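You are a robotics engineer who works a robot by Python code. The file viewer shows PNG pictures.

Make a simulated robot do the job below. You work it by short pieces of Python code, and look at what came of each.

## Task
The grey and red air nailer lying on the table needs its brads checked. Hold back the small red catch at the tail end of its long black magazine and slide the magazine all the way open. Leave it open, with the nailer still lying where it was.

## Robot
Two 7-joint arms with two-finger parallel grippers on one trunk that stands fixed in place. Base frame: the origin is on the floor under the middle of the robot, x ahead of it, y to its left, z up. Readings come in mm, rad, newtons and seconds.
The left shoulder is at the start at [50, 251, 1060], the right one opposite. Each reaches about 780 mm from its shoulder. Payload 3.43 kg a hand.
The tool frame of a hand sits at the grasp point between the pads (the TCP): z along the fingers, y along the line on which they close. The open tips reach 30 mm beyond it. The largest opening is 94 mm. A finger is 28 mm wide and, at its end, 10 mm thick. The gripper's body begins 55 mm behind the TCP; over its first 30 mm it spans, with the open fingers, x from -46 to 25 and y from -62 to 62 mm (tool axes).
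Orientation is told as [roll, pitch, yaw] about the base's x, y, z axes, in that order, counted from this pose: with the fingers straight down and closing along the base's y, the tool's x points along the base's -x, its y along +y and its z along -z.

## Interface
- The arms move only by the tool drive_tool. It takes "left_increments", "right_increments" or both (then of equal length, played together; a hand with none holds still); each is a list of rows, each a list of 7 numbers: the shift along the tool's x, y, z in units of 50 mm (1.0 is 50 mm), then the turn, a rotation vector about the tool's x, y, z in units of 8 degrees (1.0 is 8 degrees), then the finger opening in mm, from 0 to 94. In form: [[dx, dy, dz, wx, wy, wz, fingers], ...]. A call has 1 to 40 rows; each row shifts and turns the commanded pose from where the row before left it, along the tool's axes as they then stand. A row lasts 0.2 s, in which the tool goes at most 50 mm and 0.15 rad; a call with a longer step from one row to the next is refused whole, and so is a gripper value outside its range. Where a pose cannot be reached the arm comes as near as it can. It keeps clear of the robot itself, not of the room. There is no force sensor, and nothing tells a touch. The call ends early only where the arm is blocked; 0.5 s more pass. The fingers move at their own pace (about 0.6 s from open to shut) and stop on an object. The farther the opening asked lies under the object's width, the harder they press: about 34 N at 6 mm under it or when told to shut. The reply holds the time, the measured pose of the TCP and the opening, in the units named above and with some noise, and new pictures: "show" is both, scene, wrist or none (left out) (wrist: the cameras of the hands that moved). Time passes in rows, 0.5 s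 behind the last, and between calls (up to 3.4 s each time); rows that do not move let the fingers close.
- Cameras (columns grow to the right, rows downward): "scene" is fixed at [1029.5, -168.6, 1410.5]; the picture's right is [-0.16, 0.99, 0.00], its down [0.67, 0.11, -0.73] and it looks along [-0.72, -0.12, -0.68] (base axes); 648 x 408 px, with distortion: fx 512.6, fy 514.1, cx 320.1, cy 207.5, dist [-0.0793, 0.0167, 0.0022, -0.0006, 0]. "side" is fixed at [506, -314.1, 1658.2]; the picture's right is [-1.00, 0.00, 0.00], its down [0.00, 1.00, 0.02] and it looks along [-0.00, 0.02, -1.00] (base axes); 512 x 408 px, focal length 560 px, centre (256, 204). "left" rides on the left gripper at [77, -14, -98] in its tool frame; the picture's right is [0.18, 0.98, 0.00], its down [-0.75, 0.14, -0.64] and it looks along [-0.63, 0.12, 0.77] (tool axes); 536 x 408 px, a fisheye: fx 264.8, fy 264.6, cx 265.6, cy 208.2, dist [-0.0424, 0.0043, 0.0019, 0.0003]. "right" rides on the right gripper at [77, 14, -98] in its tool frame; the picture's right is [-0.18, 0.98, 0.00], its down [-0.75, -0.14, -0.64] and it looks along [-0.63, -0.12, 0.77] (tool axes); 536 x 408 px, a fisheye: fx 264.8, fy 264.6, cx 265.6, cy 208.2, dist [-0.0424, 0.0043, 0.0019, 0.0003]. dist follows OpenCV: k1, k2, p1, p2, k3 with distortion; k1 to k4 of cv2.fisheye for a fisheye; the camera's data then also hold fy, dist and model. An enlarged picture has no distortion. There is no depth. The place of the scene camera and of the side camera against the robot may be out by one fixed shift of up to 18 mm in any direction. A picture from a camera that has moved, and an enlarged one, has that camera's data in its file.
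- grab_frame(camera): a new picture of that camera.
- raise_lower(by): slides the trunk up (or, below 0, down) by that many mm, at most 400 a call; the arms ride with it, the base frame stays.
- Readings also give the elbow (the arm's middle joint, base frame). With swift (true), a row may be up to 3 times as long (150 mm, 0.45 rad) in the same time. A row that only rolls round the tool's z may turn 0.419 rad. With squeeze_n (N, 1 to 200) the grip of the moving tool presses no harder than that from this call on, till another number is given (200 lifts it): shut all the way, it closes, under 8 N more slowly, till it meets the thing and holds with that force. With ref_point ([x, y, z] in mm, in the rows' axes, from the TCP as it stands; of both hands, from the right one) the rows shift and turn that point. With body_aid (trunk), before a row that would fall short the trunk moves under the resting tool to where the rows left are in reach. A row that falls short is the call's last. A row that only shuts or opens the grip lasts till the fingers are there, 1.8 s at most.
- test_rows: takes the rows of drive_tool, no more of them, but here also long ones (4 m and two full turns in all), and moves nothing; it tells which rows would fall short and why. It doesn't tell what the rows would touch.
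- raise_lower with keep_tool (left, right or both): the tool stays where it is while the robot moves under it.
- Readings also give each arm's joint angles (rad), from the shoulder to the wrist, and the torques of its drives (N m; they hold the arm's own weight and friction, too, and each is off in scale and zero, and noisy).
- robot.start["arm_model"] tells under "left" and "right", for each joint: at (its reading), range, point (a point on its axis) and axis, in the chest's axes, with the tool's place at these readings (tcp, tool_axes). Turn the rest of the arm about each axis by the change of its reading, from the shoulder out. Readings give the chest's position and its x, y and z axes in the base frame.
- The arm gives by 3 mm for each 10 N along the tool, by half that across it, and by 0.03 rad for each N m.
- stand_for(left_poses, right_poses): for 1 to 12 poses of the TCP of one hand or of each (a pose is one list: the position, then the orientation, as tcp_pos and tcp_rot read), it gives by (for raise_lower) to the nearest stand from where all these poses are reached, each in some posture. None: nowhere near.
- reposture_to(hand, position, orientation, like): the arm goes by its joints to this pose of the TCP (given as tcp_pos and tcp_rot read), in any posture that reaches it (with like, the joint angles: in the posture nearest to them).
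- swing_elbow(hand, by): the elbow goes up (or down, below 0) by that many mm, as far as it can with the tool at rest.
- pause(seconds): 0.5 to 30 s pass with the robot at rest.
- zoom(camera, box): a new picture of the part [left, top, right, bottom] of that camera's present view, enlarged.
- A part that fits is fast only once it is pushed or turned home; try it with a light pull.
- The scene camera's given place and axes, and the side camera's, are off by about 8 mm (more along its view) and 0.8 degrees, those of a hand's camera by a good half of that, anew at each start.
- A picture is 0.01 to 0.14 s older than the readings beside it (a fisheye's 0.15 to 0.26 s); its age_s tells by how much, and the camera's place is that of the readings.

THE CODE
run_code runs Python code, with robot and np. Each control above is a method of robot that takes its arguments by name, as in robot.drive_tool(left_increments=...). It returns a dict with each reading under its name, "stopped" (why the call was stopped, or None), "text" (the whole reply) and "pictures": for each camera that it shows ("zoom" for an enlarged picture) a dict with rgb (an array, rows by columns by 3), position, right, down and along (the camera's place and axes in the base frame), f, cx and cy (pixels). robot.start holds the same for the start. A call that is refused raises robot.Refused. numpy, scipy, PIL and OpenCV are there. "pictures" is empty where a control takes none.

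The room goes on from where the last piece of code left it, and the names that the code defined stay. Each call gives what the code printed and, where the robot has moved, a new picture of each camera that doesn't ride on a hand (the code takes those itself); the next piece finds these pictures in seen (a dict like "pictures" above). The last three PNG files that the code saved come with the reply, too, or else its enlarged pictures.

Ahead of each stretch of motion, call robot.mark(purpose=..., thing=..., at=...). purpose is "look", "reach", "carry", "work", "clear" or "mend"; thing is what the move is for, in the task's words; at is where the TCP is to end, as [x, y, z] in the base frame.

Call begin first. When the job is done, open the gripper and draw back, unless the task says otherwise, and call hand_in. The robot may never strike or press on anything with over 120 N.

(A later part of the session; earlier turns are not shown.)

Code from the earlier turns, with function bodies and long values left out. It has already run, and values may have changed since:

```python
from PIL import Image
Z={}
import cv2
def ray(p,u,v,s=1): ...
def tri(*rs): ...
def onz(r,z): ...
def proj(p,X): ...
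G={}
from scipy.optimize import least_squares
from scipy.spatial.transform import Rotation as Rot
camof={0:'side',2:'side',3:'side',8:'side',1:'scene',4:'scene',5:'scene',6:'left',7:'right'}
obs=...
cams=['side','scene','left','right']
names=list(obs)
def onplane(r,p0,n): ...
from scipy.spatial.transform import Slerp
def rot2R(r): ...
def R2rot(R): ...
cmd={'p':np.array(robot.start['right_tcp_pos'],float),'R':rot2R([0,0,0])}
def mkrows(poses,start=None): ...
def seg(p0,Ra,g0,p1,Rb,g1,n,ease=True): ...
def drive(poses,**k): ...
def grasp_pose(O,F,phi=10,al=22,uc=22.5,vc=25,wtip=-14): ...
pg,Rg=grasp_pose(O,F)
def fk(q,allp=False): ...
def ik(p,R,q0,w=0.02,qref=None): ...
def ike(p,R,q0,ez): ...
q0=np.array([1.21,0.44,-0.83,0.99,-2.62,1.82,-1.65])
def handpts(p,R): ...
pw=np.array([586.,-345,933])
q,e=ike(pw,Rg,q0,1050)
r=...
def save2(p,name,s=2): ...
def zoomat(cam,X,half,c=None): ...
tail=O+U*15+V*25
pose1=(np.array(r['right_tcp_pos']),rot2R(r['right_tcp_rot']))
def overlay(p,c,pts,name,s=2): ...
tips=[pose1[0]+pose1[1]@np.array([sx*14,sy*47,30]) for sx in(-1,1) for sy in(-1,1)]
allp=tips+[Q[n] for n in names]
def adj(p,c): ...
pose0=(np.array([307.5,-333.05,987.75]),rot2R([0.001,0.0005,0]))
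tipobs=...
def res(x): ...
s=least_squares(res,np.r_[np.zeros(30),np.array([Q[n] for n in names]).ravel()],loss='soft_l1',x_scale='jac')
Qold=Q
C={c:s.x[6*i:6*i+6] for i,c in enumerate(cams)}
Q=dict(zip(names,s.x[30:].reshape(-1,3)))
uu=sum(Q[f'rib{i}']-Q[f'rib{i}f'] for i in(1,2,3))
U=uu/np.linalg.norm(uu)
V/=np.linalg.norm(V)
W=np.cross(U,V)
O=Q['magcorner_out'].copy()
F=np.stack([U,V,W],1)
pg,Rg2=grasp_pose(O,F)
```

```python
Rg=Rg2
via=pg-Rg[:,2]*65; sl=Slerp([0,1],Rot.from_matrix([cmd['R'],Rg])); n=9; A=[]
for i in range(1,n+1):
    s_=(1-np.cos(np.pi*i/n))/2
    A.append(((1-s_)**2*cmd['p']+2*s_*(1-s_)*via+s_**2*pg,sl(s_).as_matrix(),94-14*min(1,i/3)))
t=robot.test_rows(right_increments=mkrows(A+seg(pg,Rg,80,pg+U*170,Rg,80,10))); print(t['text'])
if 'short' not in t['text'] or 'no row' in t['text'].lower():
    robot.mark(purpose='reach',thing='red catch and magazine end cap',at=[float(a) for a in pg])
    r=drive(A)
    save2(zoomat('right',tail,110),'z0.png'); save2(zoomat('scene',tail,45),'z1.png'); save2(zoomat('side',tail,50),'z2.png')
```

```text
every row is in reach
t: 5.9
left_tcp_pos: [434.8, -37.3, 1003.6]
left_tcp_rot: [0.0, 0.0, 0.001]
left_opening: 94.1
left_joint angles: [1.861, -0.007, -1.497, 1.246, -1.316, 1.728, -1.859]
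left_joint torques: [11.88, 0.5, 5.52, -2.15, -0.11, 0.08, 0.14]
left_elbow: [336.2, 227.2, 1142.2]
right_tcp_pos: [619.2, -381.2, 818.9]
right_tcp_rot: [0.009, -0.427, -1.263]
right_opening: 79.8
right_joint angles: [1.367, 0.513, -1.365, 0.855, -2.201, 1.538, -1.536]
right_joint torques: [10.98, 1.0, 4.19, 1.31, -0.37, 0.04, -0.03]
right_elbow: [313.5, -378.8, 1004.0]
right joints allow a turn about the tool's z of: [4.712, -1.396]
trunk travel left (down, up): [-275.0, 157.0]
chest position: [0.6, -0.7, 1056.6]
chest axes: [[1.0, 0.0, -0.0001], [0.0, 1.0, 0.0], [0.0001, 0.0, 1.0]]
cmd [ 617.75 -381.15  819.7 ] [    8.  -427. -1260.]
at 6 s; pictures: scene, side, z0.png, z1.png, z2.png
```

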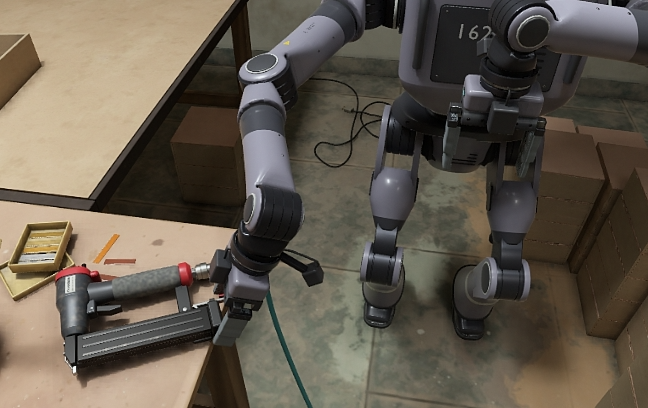

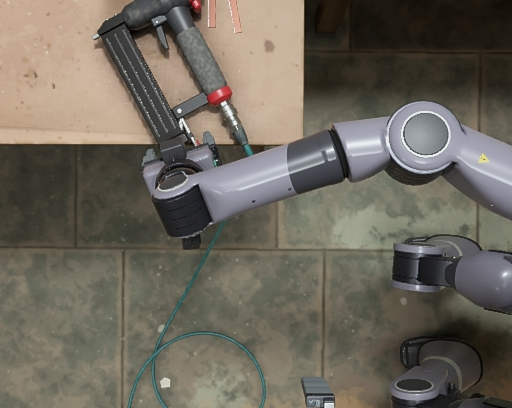

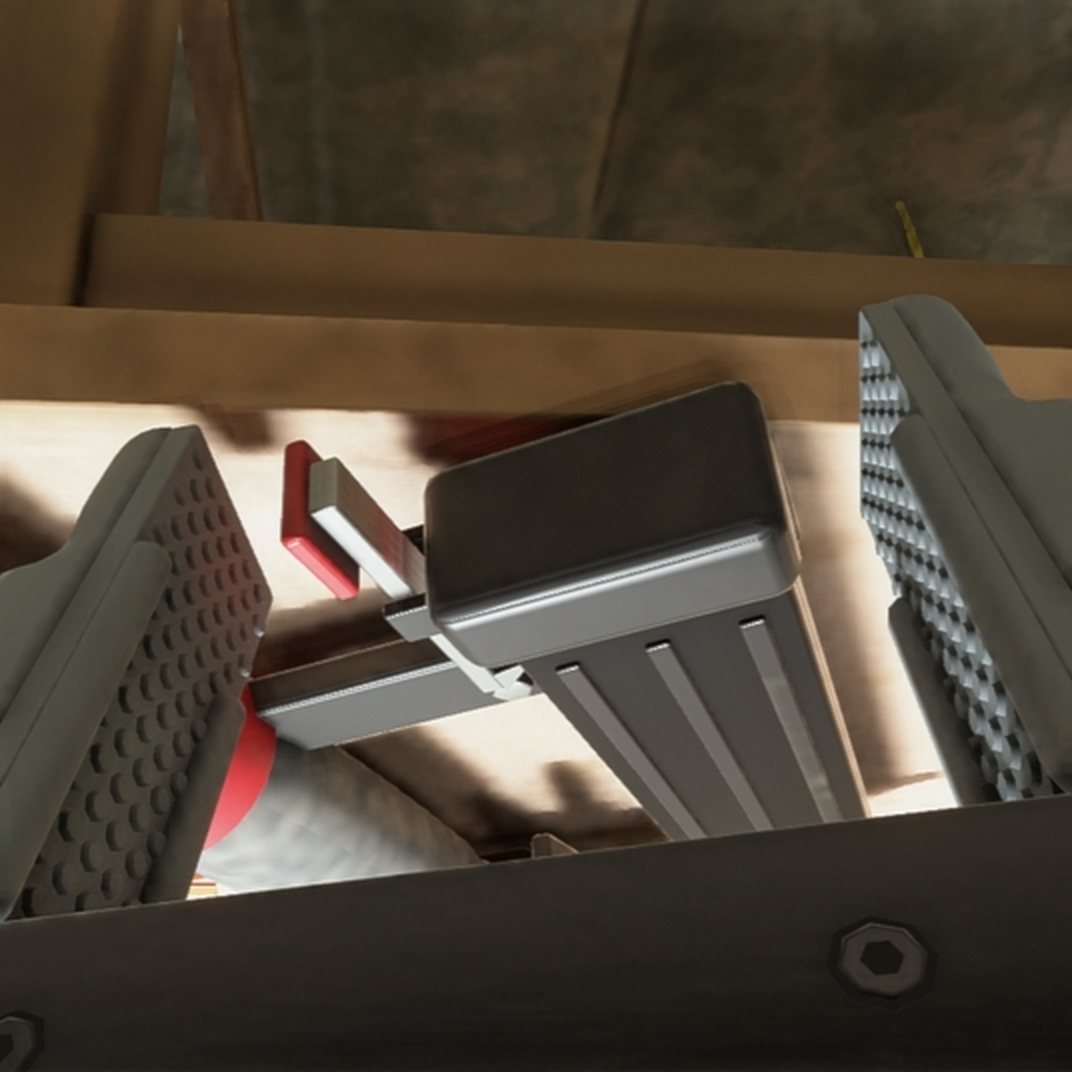

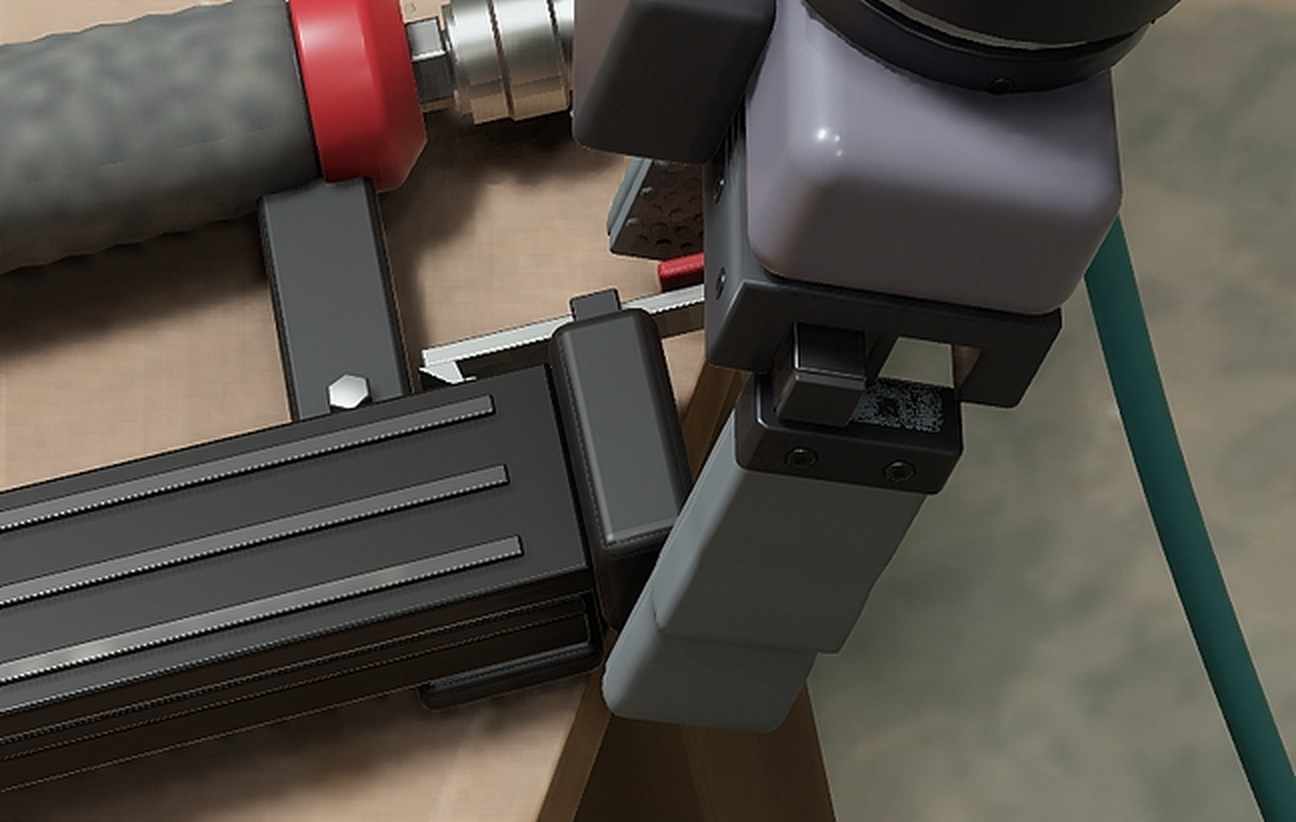

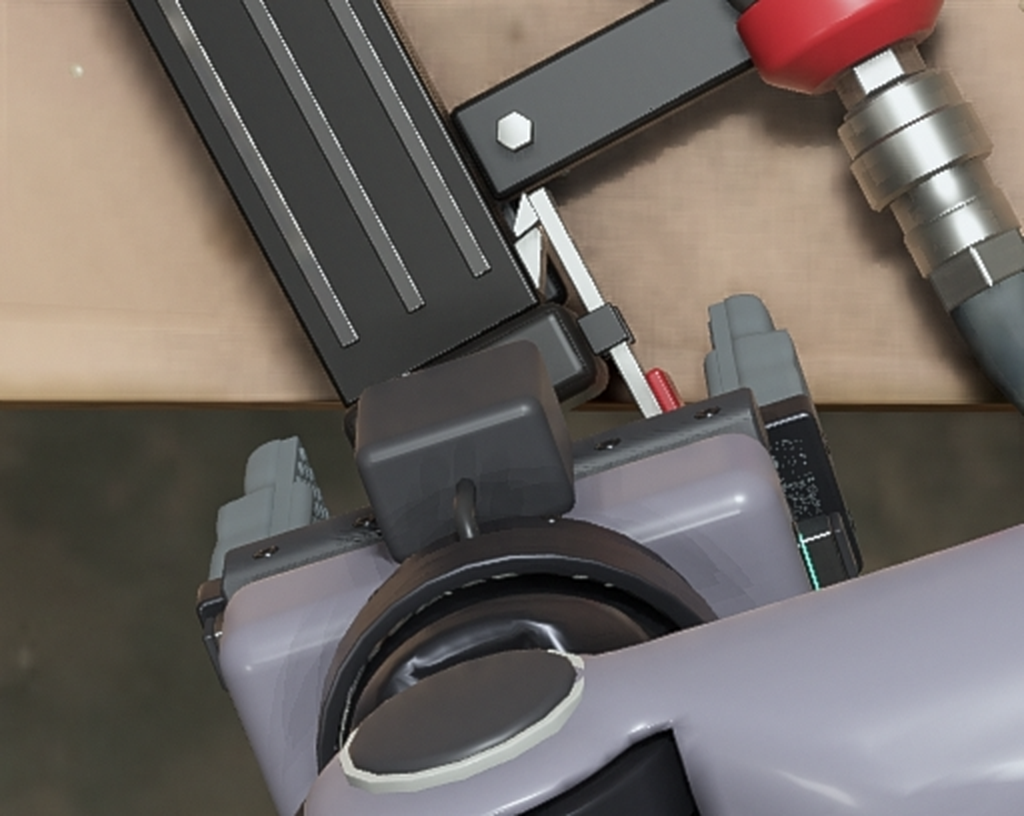

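```python
BOX=[85,0,255,136]
ref=robot.zoom(camera='side',box=BOX)['pictures']['zoom']
def track():
    cur=robot.zoom(camera='side',box=BOX)['pictures']['zoom']; A_=adj(ref,C['side']); out={}
    g0=cv2.cvtColor(ref['rgb'],cv2.COLOR_RGB2GRAY).astype(np.float32); g1=cv2.cvtColor(cur['rgb'],cv2.COLOR_RGB2GRAY).astype(np.float32)
    for nm,X,h in(('pin',Q['pin'],16),('nose',np.array(Q['rib3f'])-V*17-U*10,14),('collar',np.array([560.,-475,810]),26)):
        u,v=np.round(proj(A_,X)[0]).astype(int); T=g0[v-h:v+h+1,u-h:u+h+1]
        m=cv2.matchTemplate(g1,T,cv2.TM_CCOEFF_NORMED); _,mx,_,(a,b)=cv2.minMaxLoc(m)
        def sub(l,c,r): return 0.5*(l-r)/(l-2*c+r)
        try: du,dv=sub(m[b,a-1],m[b,a],m[b,a+1]),sub(m[b-1,a],m[b,a],m[b+1,a])
        except Exception: du=dv=0
        d=onz(ray(A_,a+h+du,b+h+dv),X[2])-onz(ray(A_,u,v),X[2]); out[nm]=((d@F)[:2].round(2),round(mx,2))
    return out
print(track())
robot.mark(purpose='work',thing='hold back the red catch',at=[float(a) for a in pg])
r=drive([(pg,Rg,g) for g in(70,62,56,50,44,44)])
print(track())
save2(zoomat('right',tail,110),'z0.png'); save2(zoomat('scene',tail,45),'z1.png'); save2(zoomat('side',tail-U*15+V*10,35),'z2.png')
```

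```text
{'pin': (array([0., 0.]), 1.0), 'nose': (array([0., 0.]), 1.0), 'collar': (array([-0.,  0.]), 1.0)}
t: 7.9
left_tcp_pos: [434.9, -37.2, 1003.6]
left_tcp_rot: [0.0, 0.0, 0.001]
left_opening: 94.1
left_joint angles: [1.861, -0.007, -1.497, 1.246, -1.316, 1.728, -1.859]
left_joint torques: [11.99, 0.57, 5.93, -2.55, -0.12, 0.05, 0.23]
left_elbow: [336.2, 227.2, 1142.2]
right_tcp_pos: [618.0, -379.7, 817.3]
right_tcp_rot: [0.011, -0.427, -1.26]
right_opening: 56.0
right_joint angles: [1.367, 0.517, -1.363, 0.864, -2.201, 1.536, -1.536]
right_joint torques: [10.93, 2.72, 4.05, 0.32, -0.55, 0.46, 0.01]
right_elbow: [314.8, -378.6, 1004.9]
right joints allow a turn about the tool's z of: [4.712, -1.396]
trunk travel left (down, up): [-275.0, 157.0]
chest position: [0.7, -0.6, 1056.6]
chest axes: [[1.0, 0.0, -0.0002], [0.0, 1.0, -0.0002], [0.0002, 0.0002, 1.0]]
cmd [ 617.75 -381.15  819.7 ] [    8.  -427. -1260.]
{'pin': (array([0.34, 0.48]), 0.99), 'nose': (array([1.36, 0.27]), 0.95), 'collar': (array([-0.08,  2.13]), 0.99)}
at 8 s; pictures: scene, side, z0.png, z1.png, z2.png
```

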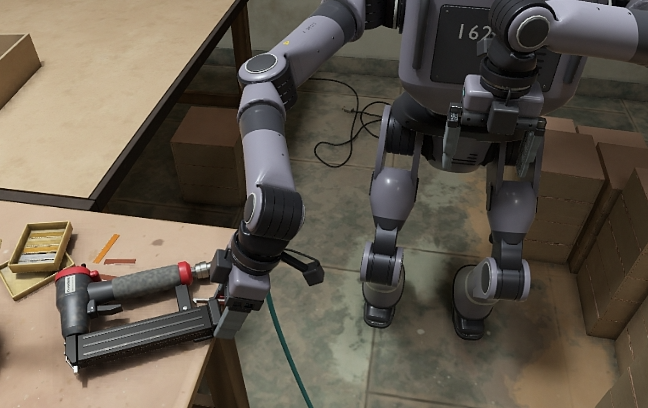

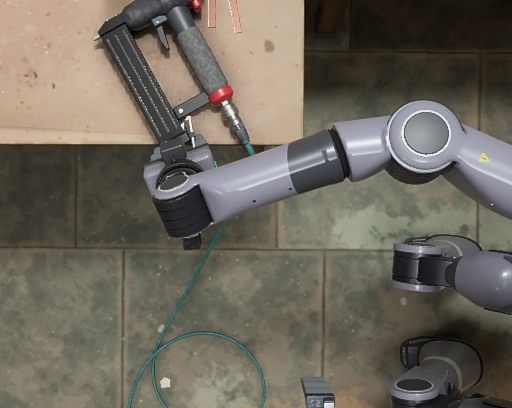

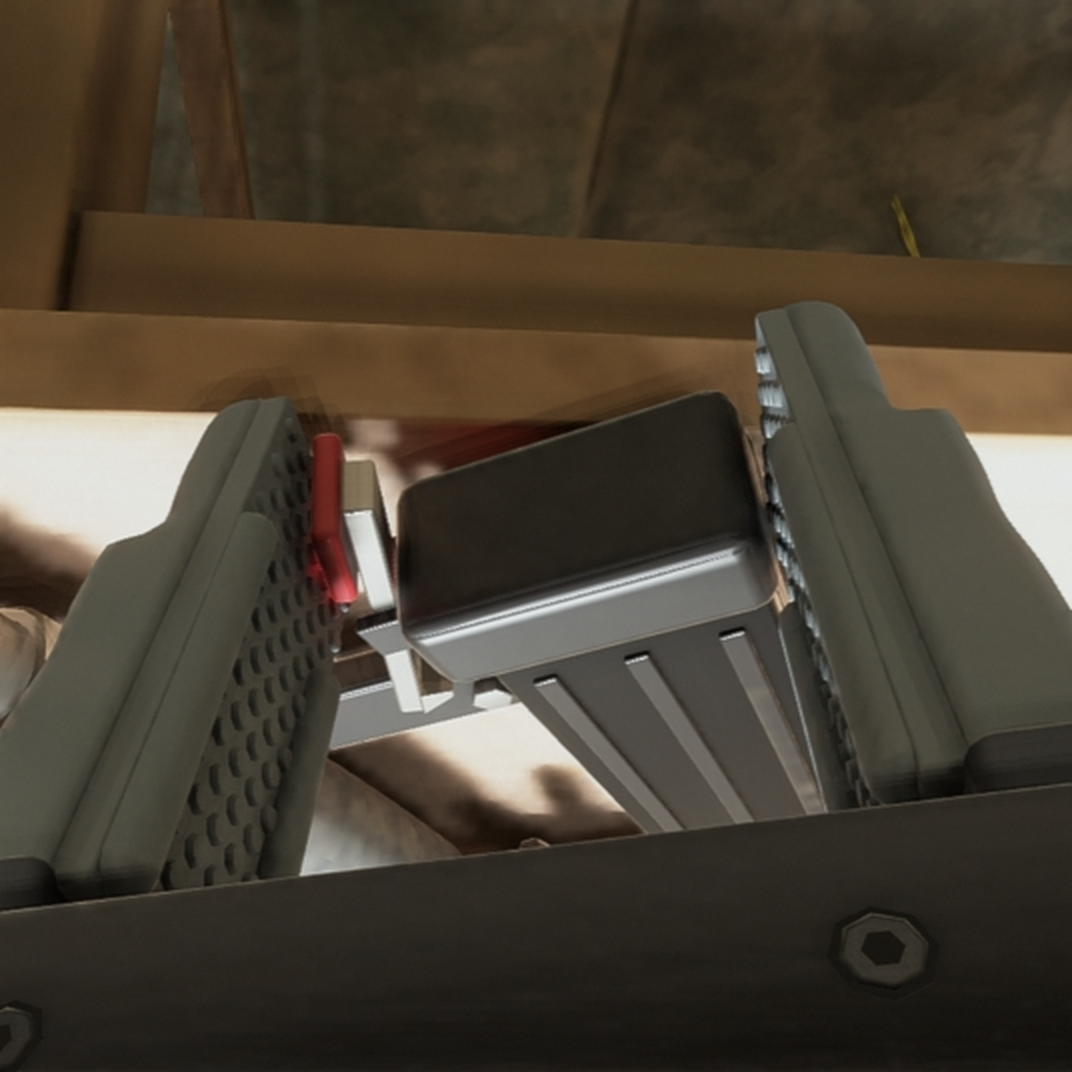

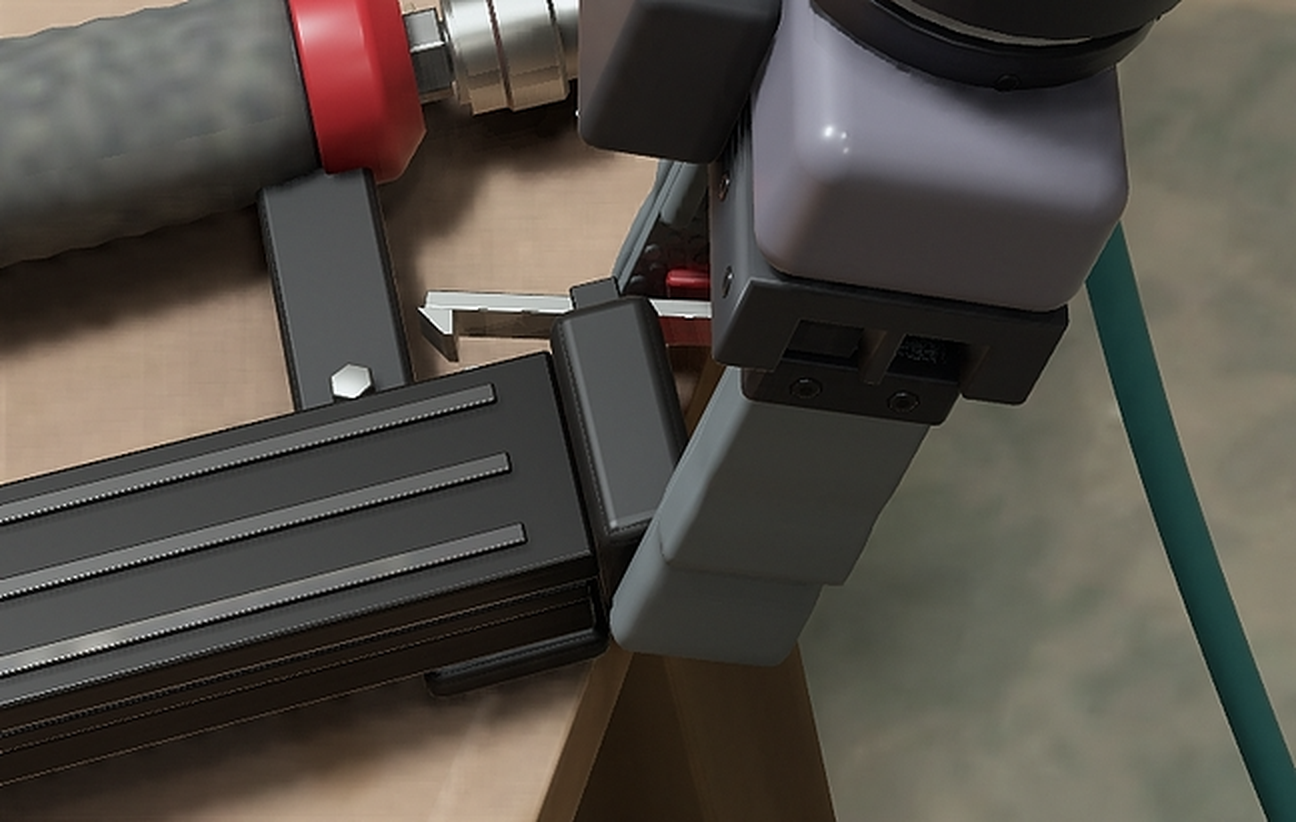

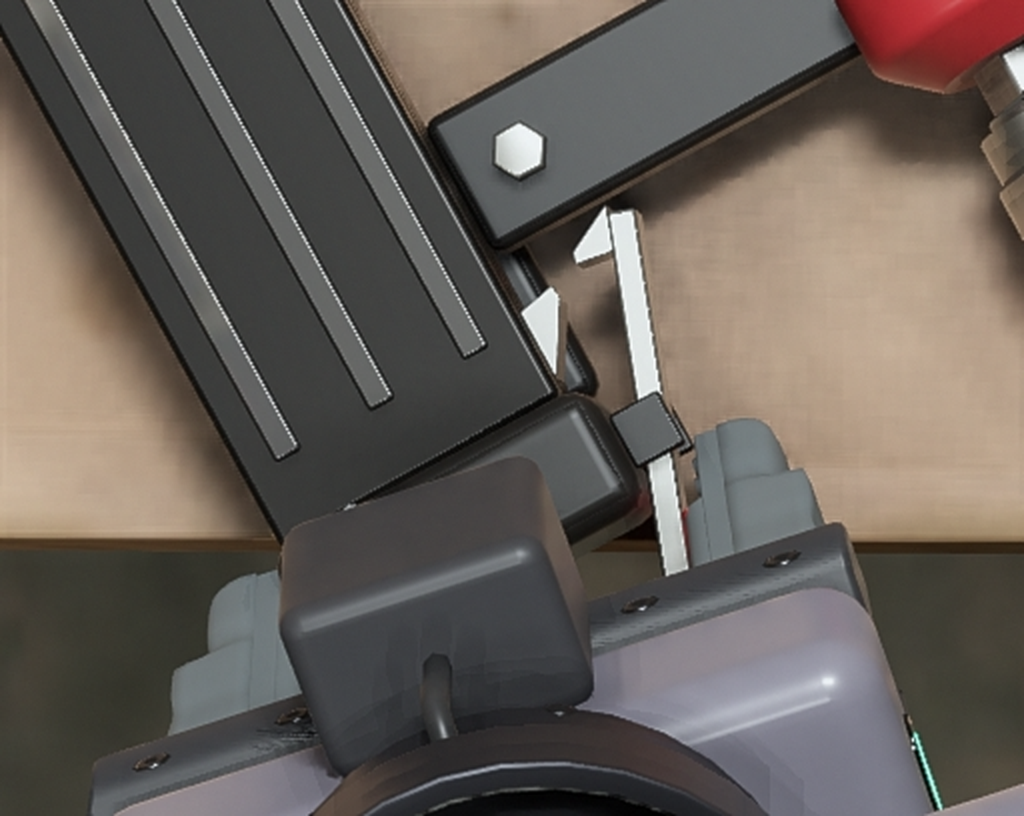

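```python
U2=Rot.from_rotvec([0,0,np.radians(0.8)]).apply(U)
pgrip=np.array(r['right_tcp_pos'])
def pull(to,n):
    p1=pg+U2*to
    robot.mark(purpose='work',thing='slide the magazine open',at=[float(a) for a in p1])
    r=robot.drive_tool(right_increments=mkrows(seg(cmd['p'],Rg,44,p1,Rg,44,n))); cmd['p']=p1
    print(r['stopped'],'t',r['t'],'tcp',r['right_tcp_pos'],(np.array(r['right_tcp_pos'])-pgrip)@F,r['right_tcp_rot'],'open',r['right_opening'],r['right_joint torques']); print(track())
    return r
def look():
    save2(robot.zoom(camera='side',box=[70,0,270,230])['pictures']['zoom'],'z0.png'); save2(robot.zoom(camera='scene',box=[50,250,330,400])['pictures']['zoom'],'z1.png')
    save2(robot.zoom(camera='right',box=[160,70,380,290])['pictures']['zoom'],'z2.png')
r=pull(40,6); look()
```

```text
None t 9.4 tcp [598.8, -346.0, 817.3] [38.73  1.14  1.68] [0.01, -0.43, -1.257] open 56.0 [10.74, 0.45, 5.46, 1.07, -0.14, 0.1, 0.17]
{'pin': (array([0.67, 0.45]), 0.97), 'nose': (array([1.85, 0.2 ]), 0.97), 'collar': (array([0.12, 2.53]), 0.98)}
at 9 s; pictures: scene, side, z0.png, z1.png, z2.png
```

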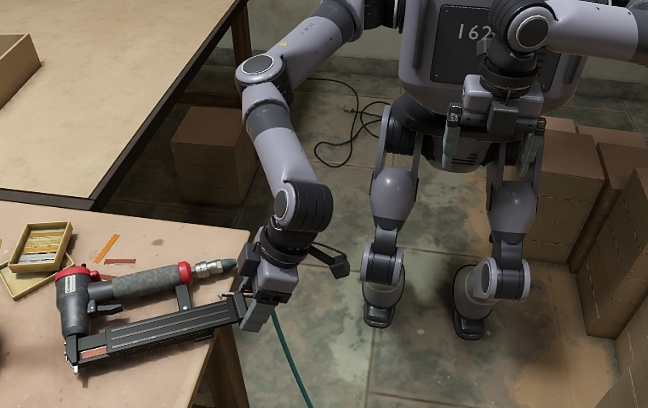

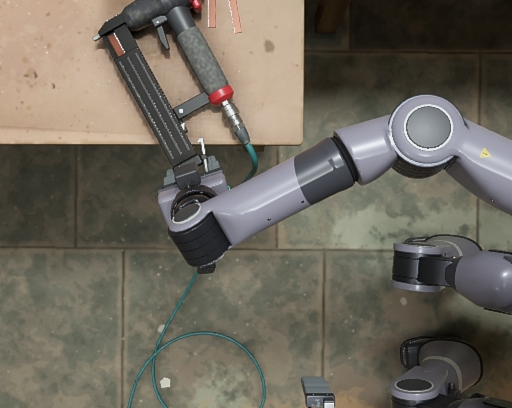

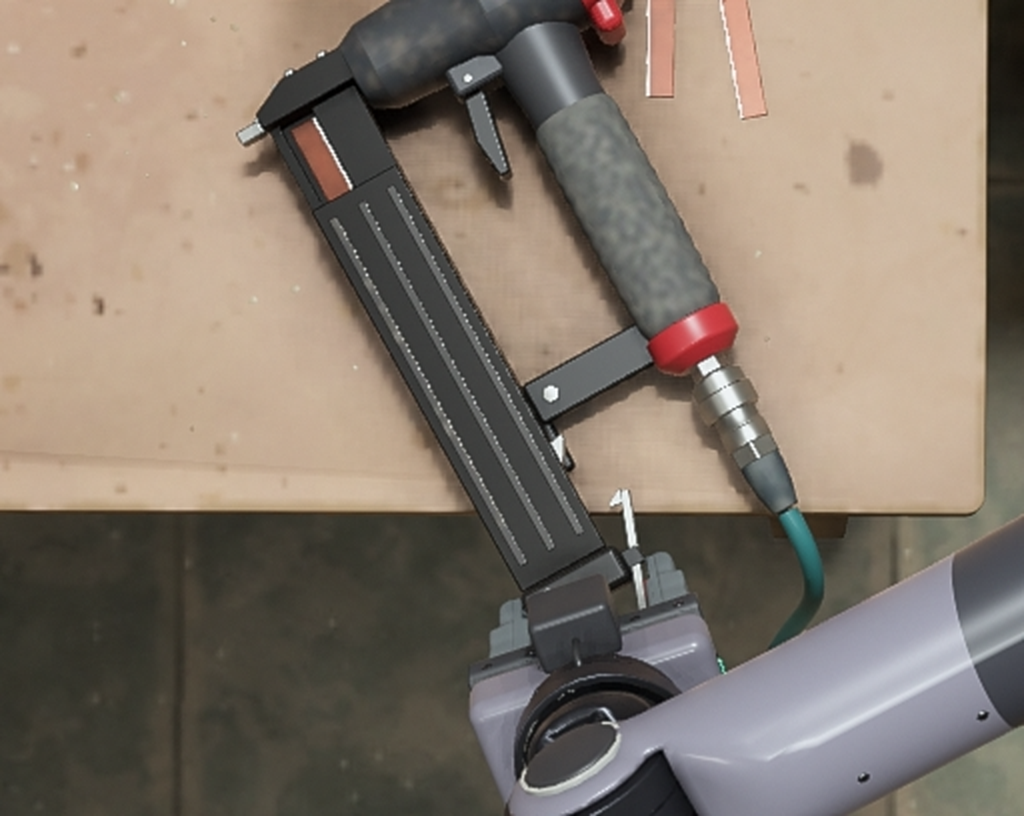

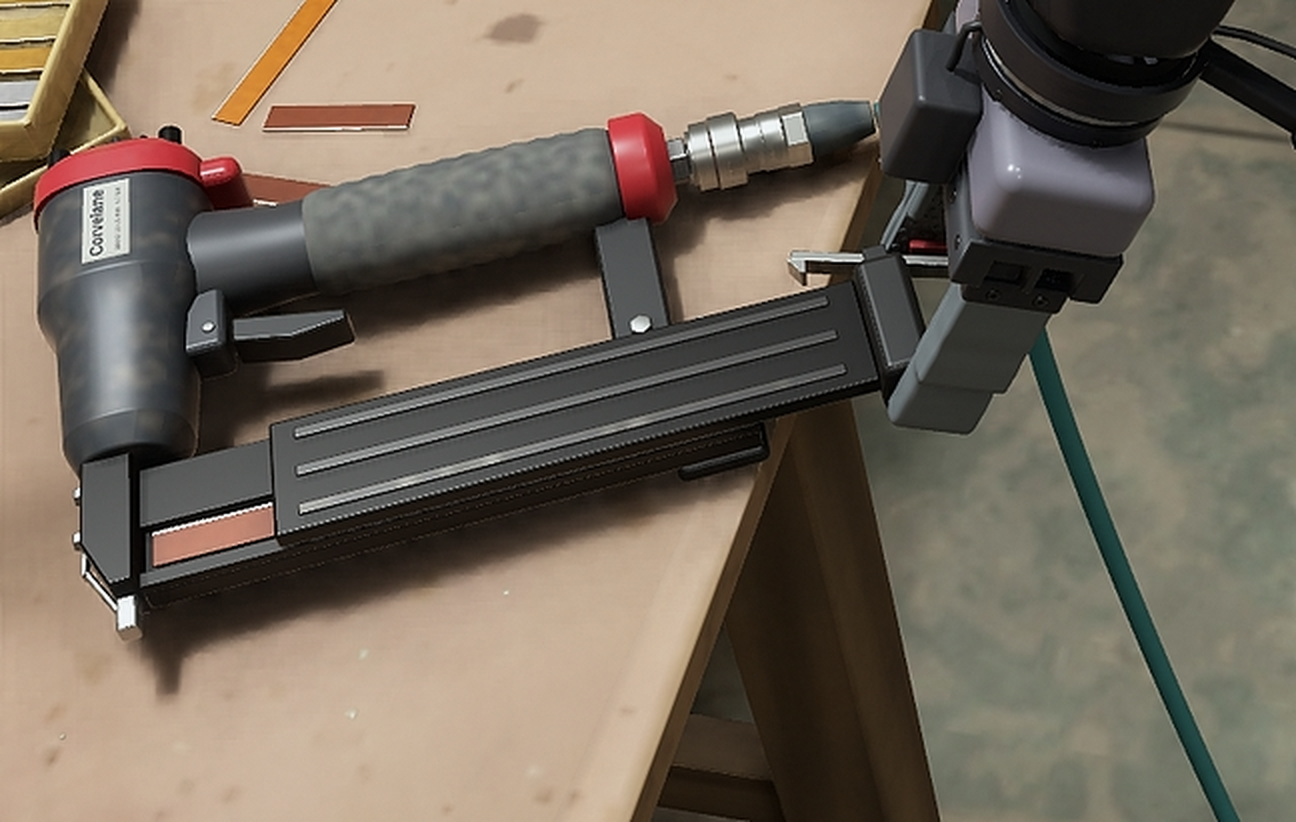

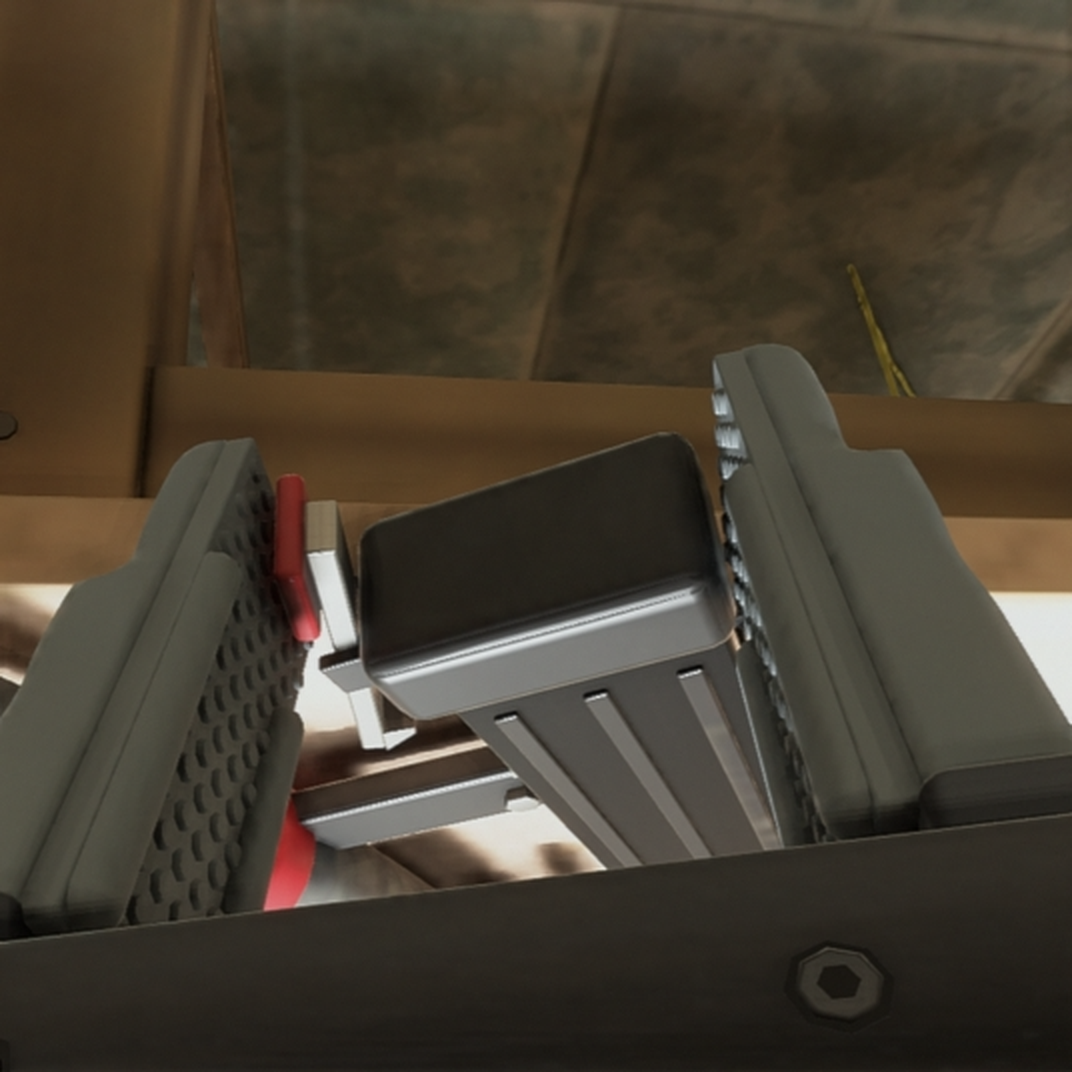

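```python
last=track()['pin'][0][0]; pos=40
for to,n in [(68,4),(82,3),(96,3),(110,3),(122,3),(134,3),(146,3)]:
    r=pull(to,n); pos=to; tr=track()
    if r['stopped'] or tr['pin'][0][0]-last>1.2 or abs(r['right_opening']-56)>1.5 or tr['pin'][1]<0.8: break
    last=tr['pin'][0][0]
print('pos',pos); look()
```

```text
None t 10.9 tcp [584.9, -321.3, 815.6] [67.11  1.83  1.22] [0.007, -0.427, -1.255] open 56.0 [12.42, -0.08, 6.5, 1.48, -0.3, 0.3, 0.22]
{'pin': (array([0.77, 0.4 ]), 0.98), 'nose': (array([2.09, 0.25]), 0.9), 'collar': (array([0.24, 2.42]), 0.98)}
None t 11.9 tcp [576.4, -309.3, 815.1] [81.71  3.7   1.35] [0.005, -0.426, -1.251] open 56.0 [11.48, 1.31, 6.58, 1.26, -0.33, 0.32, 0.29]
{'pin': (array([0.93, 0.58]), 0.99), 'nose': (array([2.56, 0.27]), 0.92), 'collar': (array([0.26, 2.78]), 0.99)}
None t 12.8 tcp [571.1, -296.9, 814.6] [95.15  2.57  1.43] [0.005, -0.426, -1.251] open 56.0 [11.36, 0.65, 6.72, 1.6, -0.38, 0.23, 0.4]
{'pin': (array([0.94, 0.57]), 0.99), 'nose': (array([2.6 , 0.27]), 0.91), 'collar': (array([0.25, 2.76]), 0.99)}
None t 13.7 tcp [564.5, -284.5, 815.0] [109.17   2.58   2.44] [0.002, -0.425, -1.253] open 56.0 [11.7, 0.22, 6.75, 1.42, -0.43, 0.27, 0.39]
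{'pin': (array([0.89, 0.49]), 0.98), 'nose': (array([2.57, 0.27]), 0.92), 'collar': (array([0.2 , 2.66]), 0.99)}
None t 14.6 tcp [557.9, -273.7, 815.3] [121.78   3.34   3.29] [0.003, -0.429, -1.25] open 56.0 [11.1, 0.15, 6.8, 2.11, -0.24, 0.11, 0.49]
{'pin': (array([9.19, 0.7 ]), 0.98), 'nose': (array([10.91,  0.43]), 0.96), 'collar': (array([8.55, 3.17]), 0.98)}
pos 122
at 15 s; pictures: scene, side, z0.png, z1.png, z2.png
```

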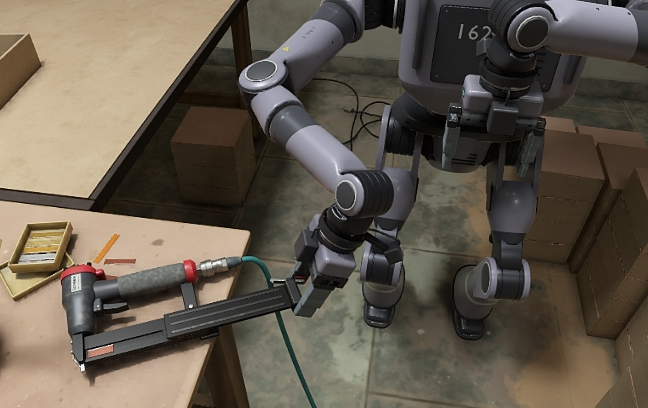

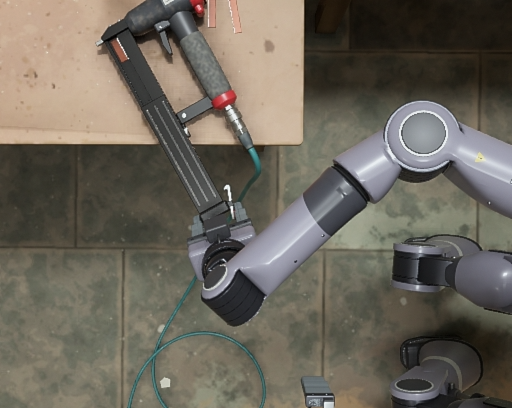

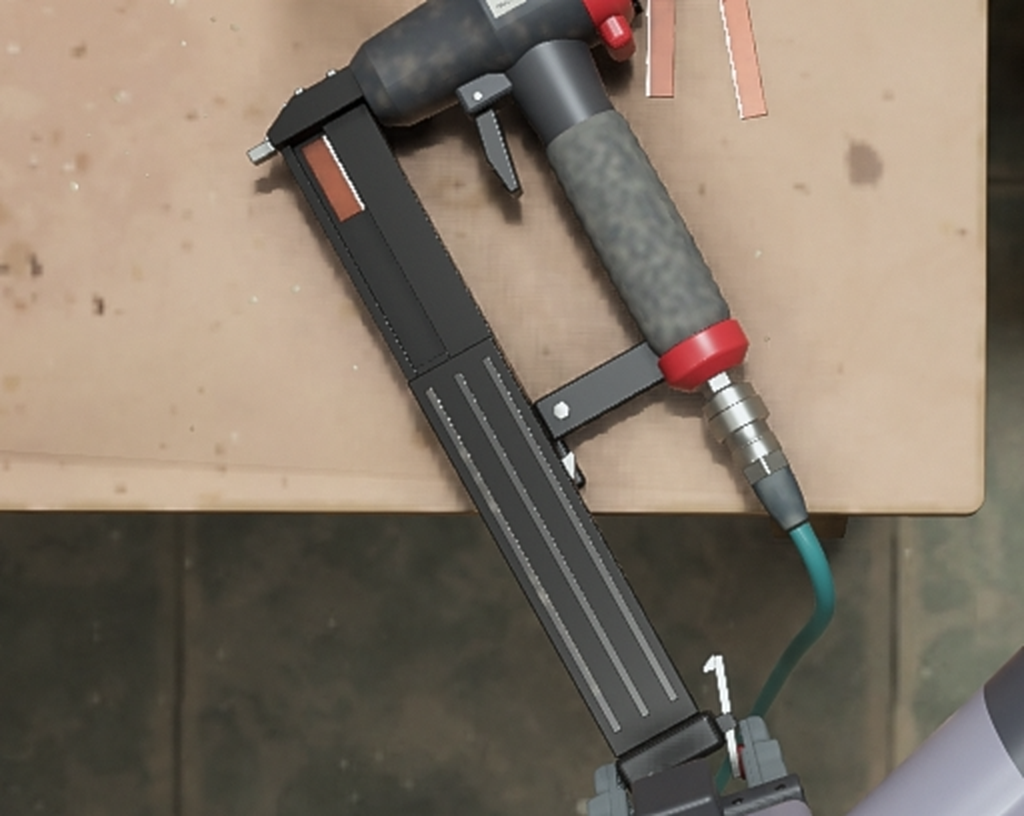

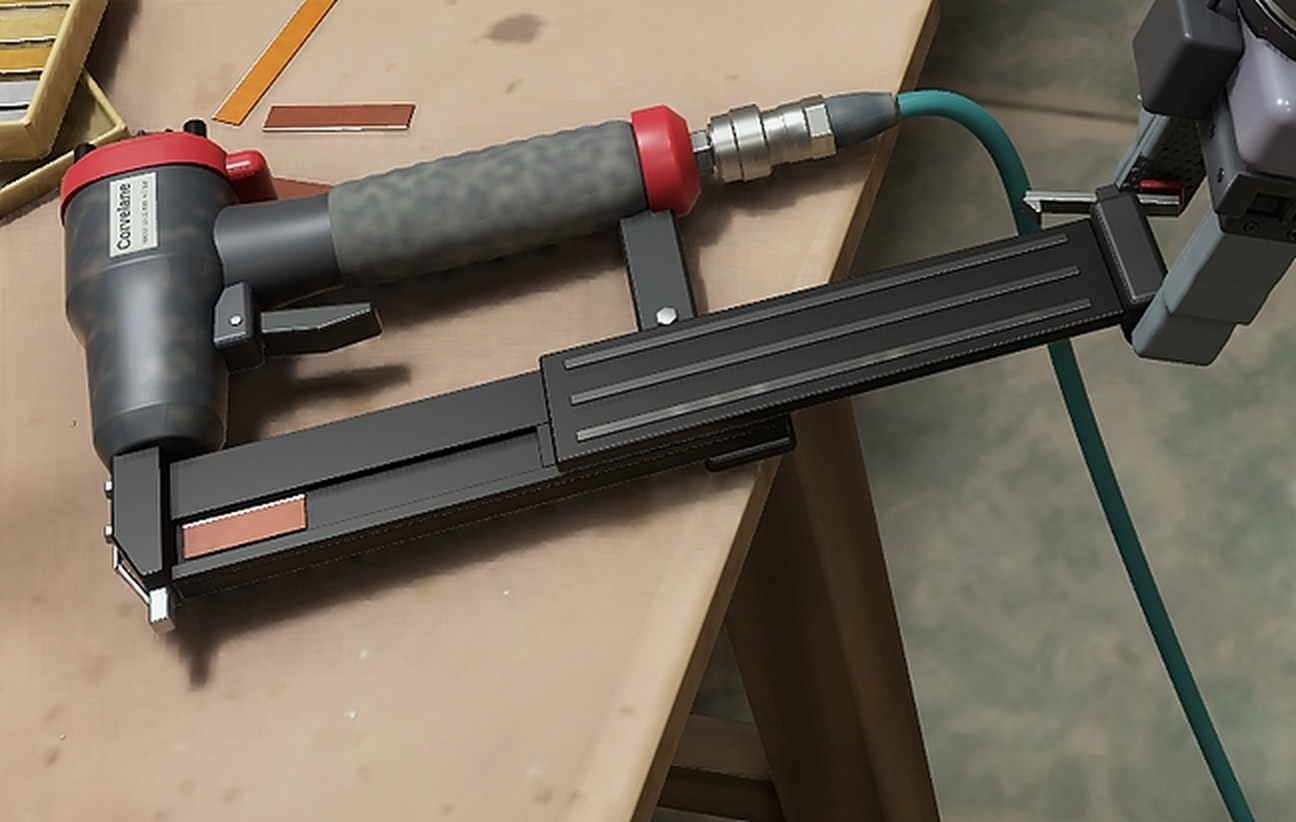

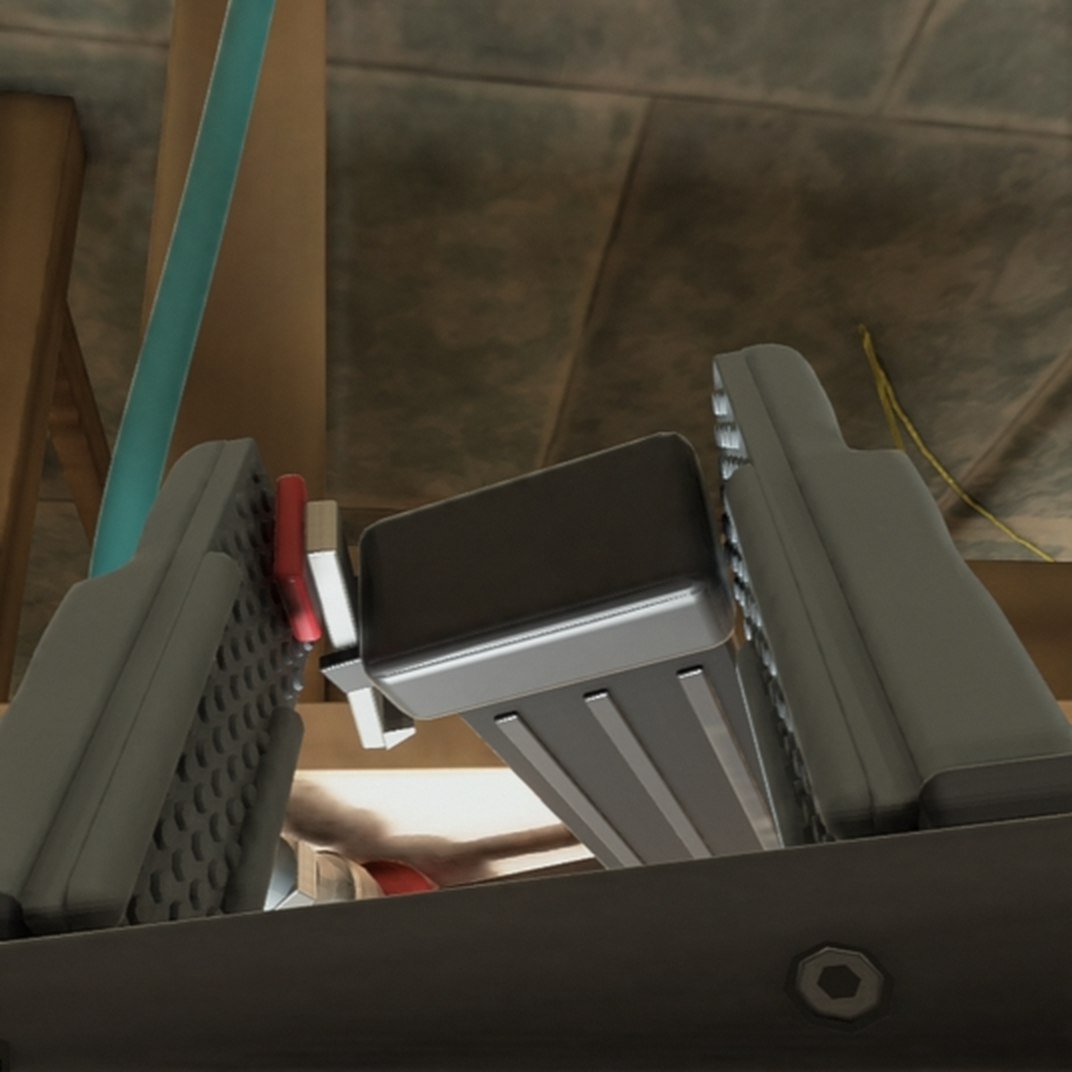

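```python
before=robot.zoom(camera='side',box=[70,0,270,230])['pictures']['zoom']
p0=cmd['p'].copy(); p1=p0+np.array([2,6,95.])
A=[(p0,Rg,g) for g in(56,62,72,82,84)]+seg(p0,Rg,84,p1,Rg,94,7)
t=robot.test_rows(right_increments=mkrows(A)); print(t['text'])
if t['text'].startswith('every'):
    robot.mark(purpose='clear',thing='open magazine of the nailer',at=[float(a) for a in p1])
    r=drive(A); print(track()); look()
```

```text
every row is in reach
t: 18.8
left_tcp_pos: [434.8, -37.2, 1003.6]
left_tcp_rot: [0.0, 0.0, 0.001]
left_opening: 94.1
left_joint angles: [1.845, -0.002, -1.508, 1.262, -1.326, 1.71, -1.852]
left_joint torques: [12.65, -0.01, 6.26, -2.07, -0.09, 0.12, 0.17]
left_elbow: [336.7, 229.1, 1148.4]
right_tcp_pos: [561.2, -268.6, 909.4]
right_tcp_rot: [0.013, -0.429, -1.26]
right_opening: 93.3
right_joint angles: [1.534, 0.524, -1.456, 1.314, -2.025, 1.833, -1.166]
right_joint torques: [10.41, 0.6, 6.08, 0.26, -0.31, 0.18, -0.02]
right_elbow: [317.8, -380.8, 1057.8]
right joints allow a turn about the tool's z of: [4.189, -1.745]
trunk travel left (down, up): [-275.0, 157.0]
chest position: [-0.1, 0.3, 1066.3]
chest axes: [[1.0, 0.0, 0.0], [0.0, 1.0, 0.0], [0.0, 0.0, 1.0]]
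cmd [ 561.07 -268.33  909.4 ] [    8.  -427. -1260.]
{'pin': (array([8.96, 0.72]), 0.98), 'nose': (array([9.65, 0.44]), 0.92), 'collar': (array([8.72, 1.62]), 0.99)}
at 19 s; pictures: scene, side, z0.png, z1.png, z2.png
```

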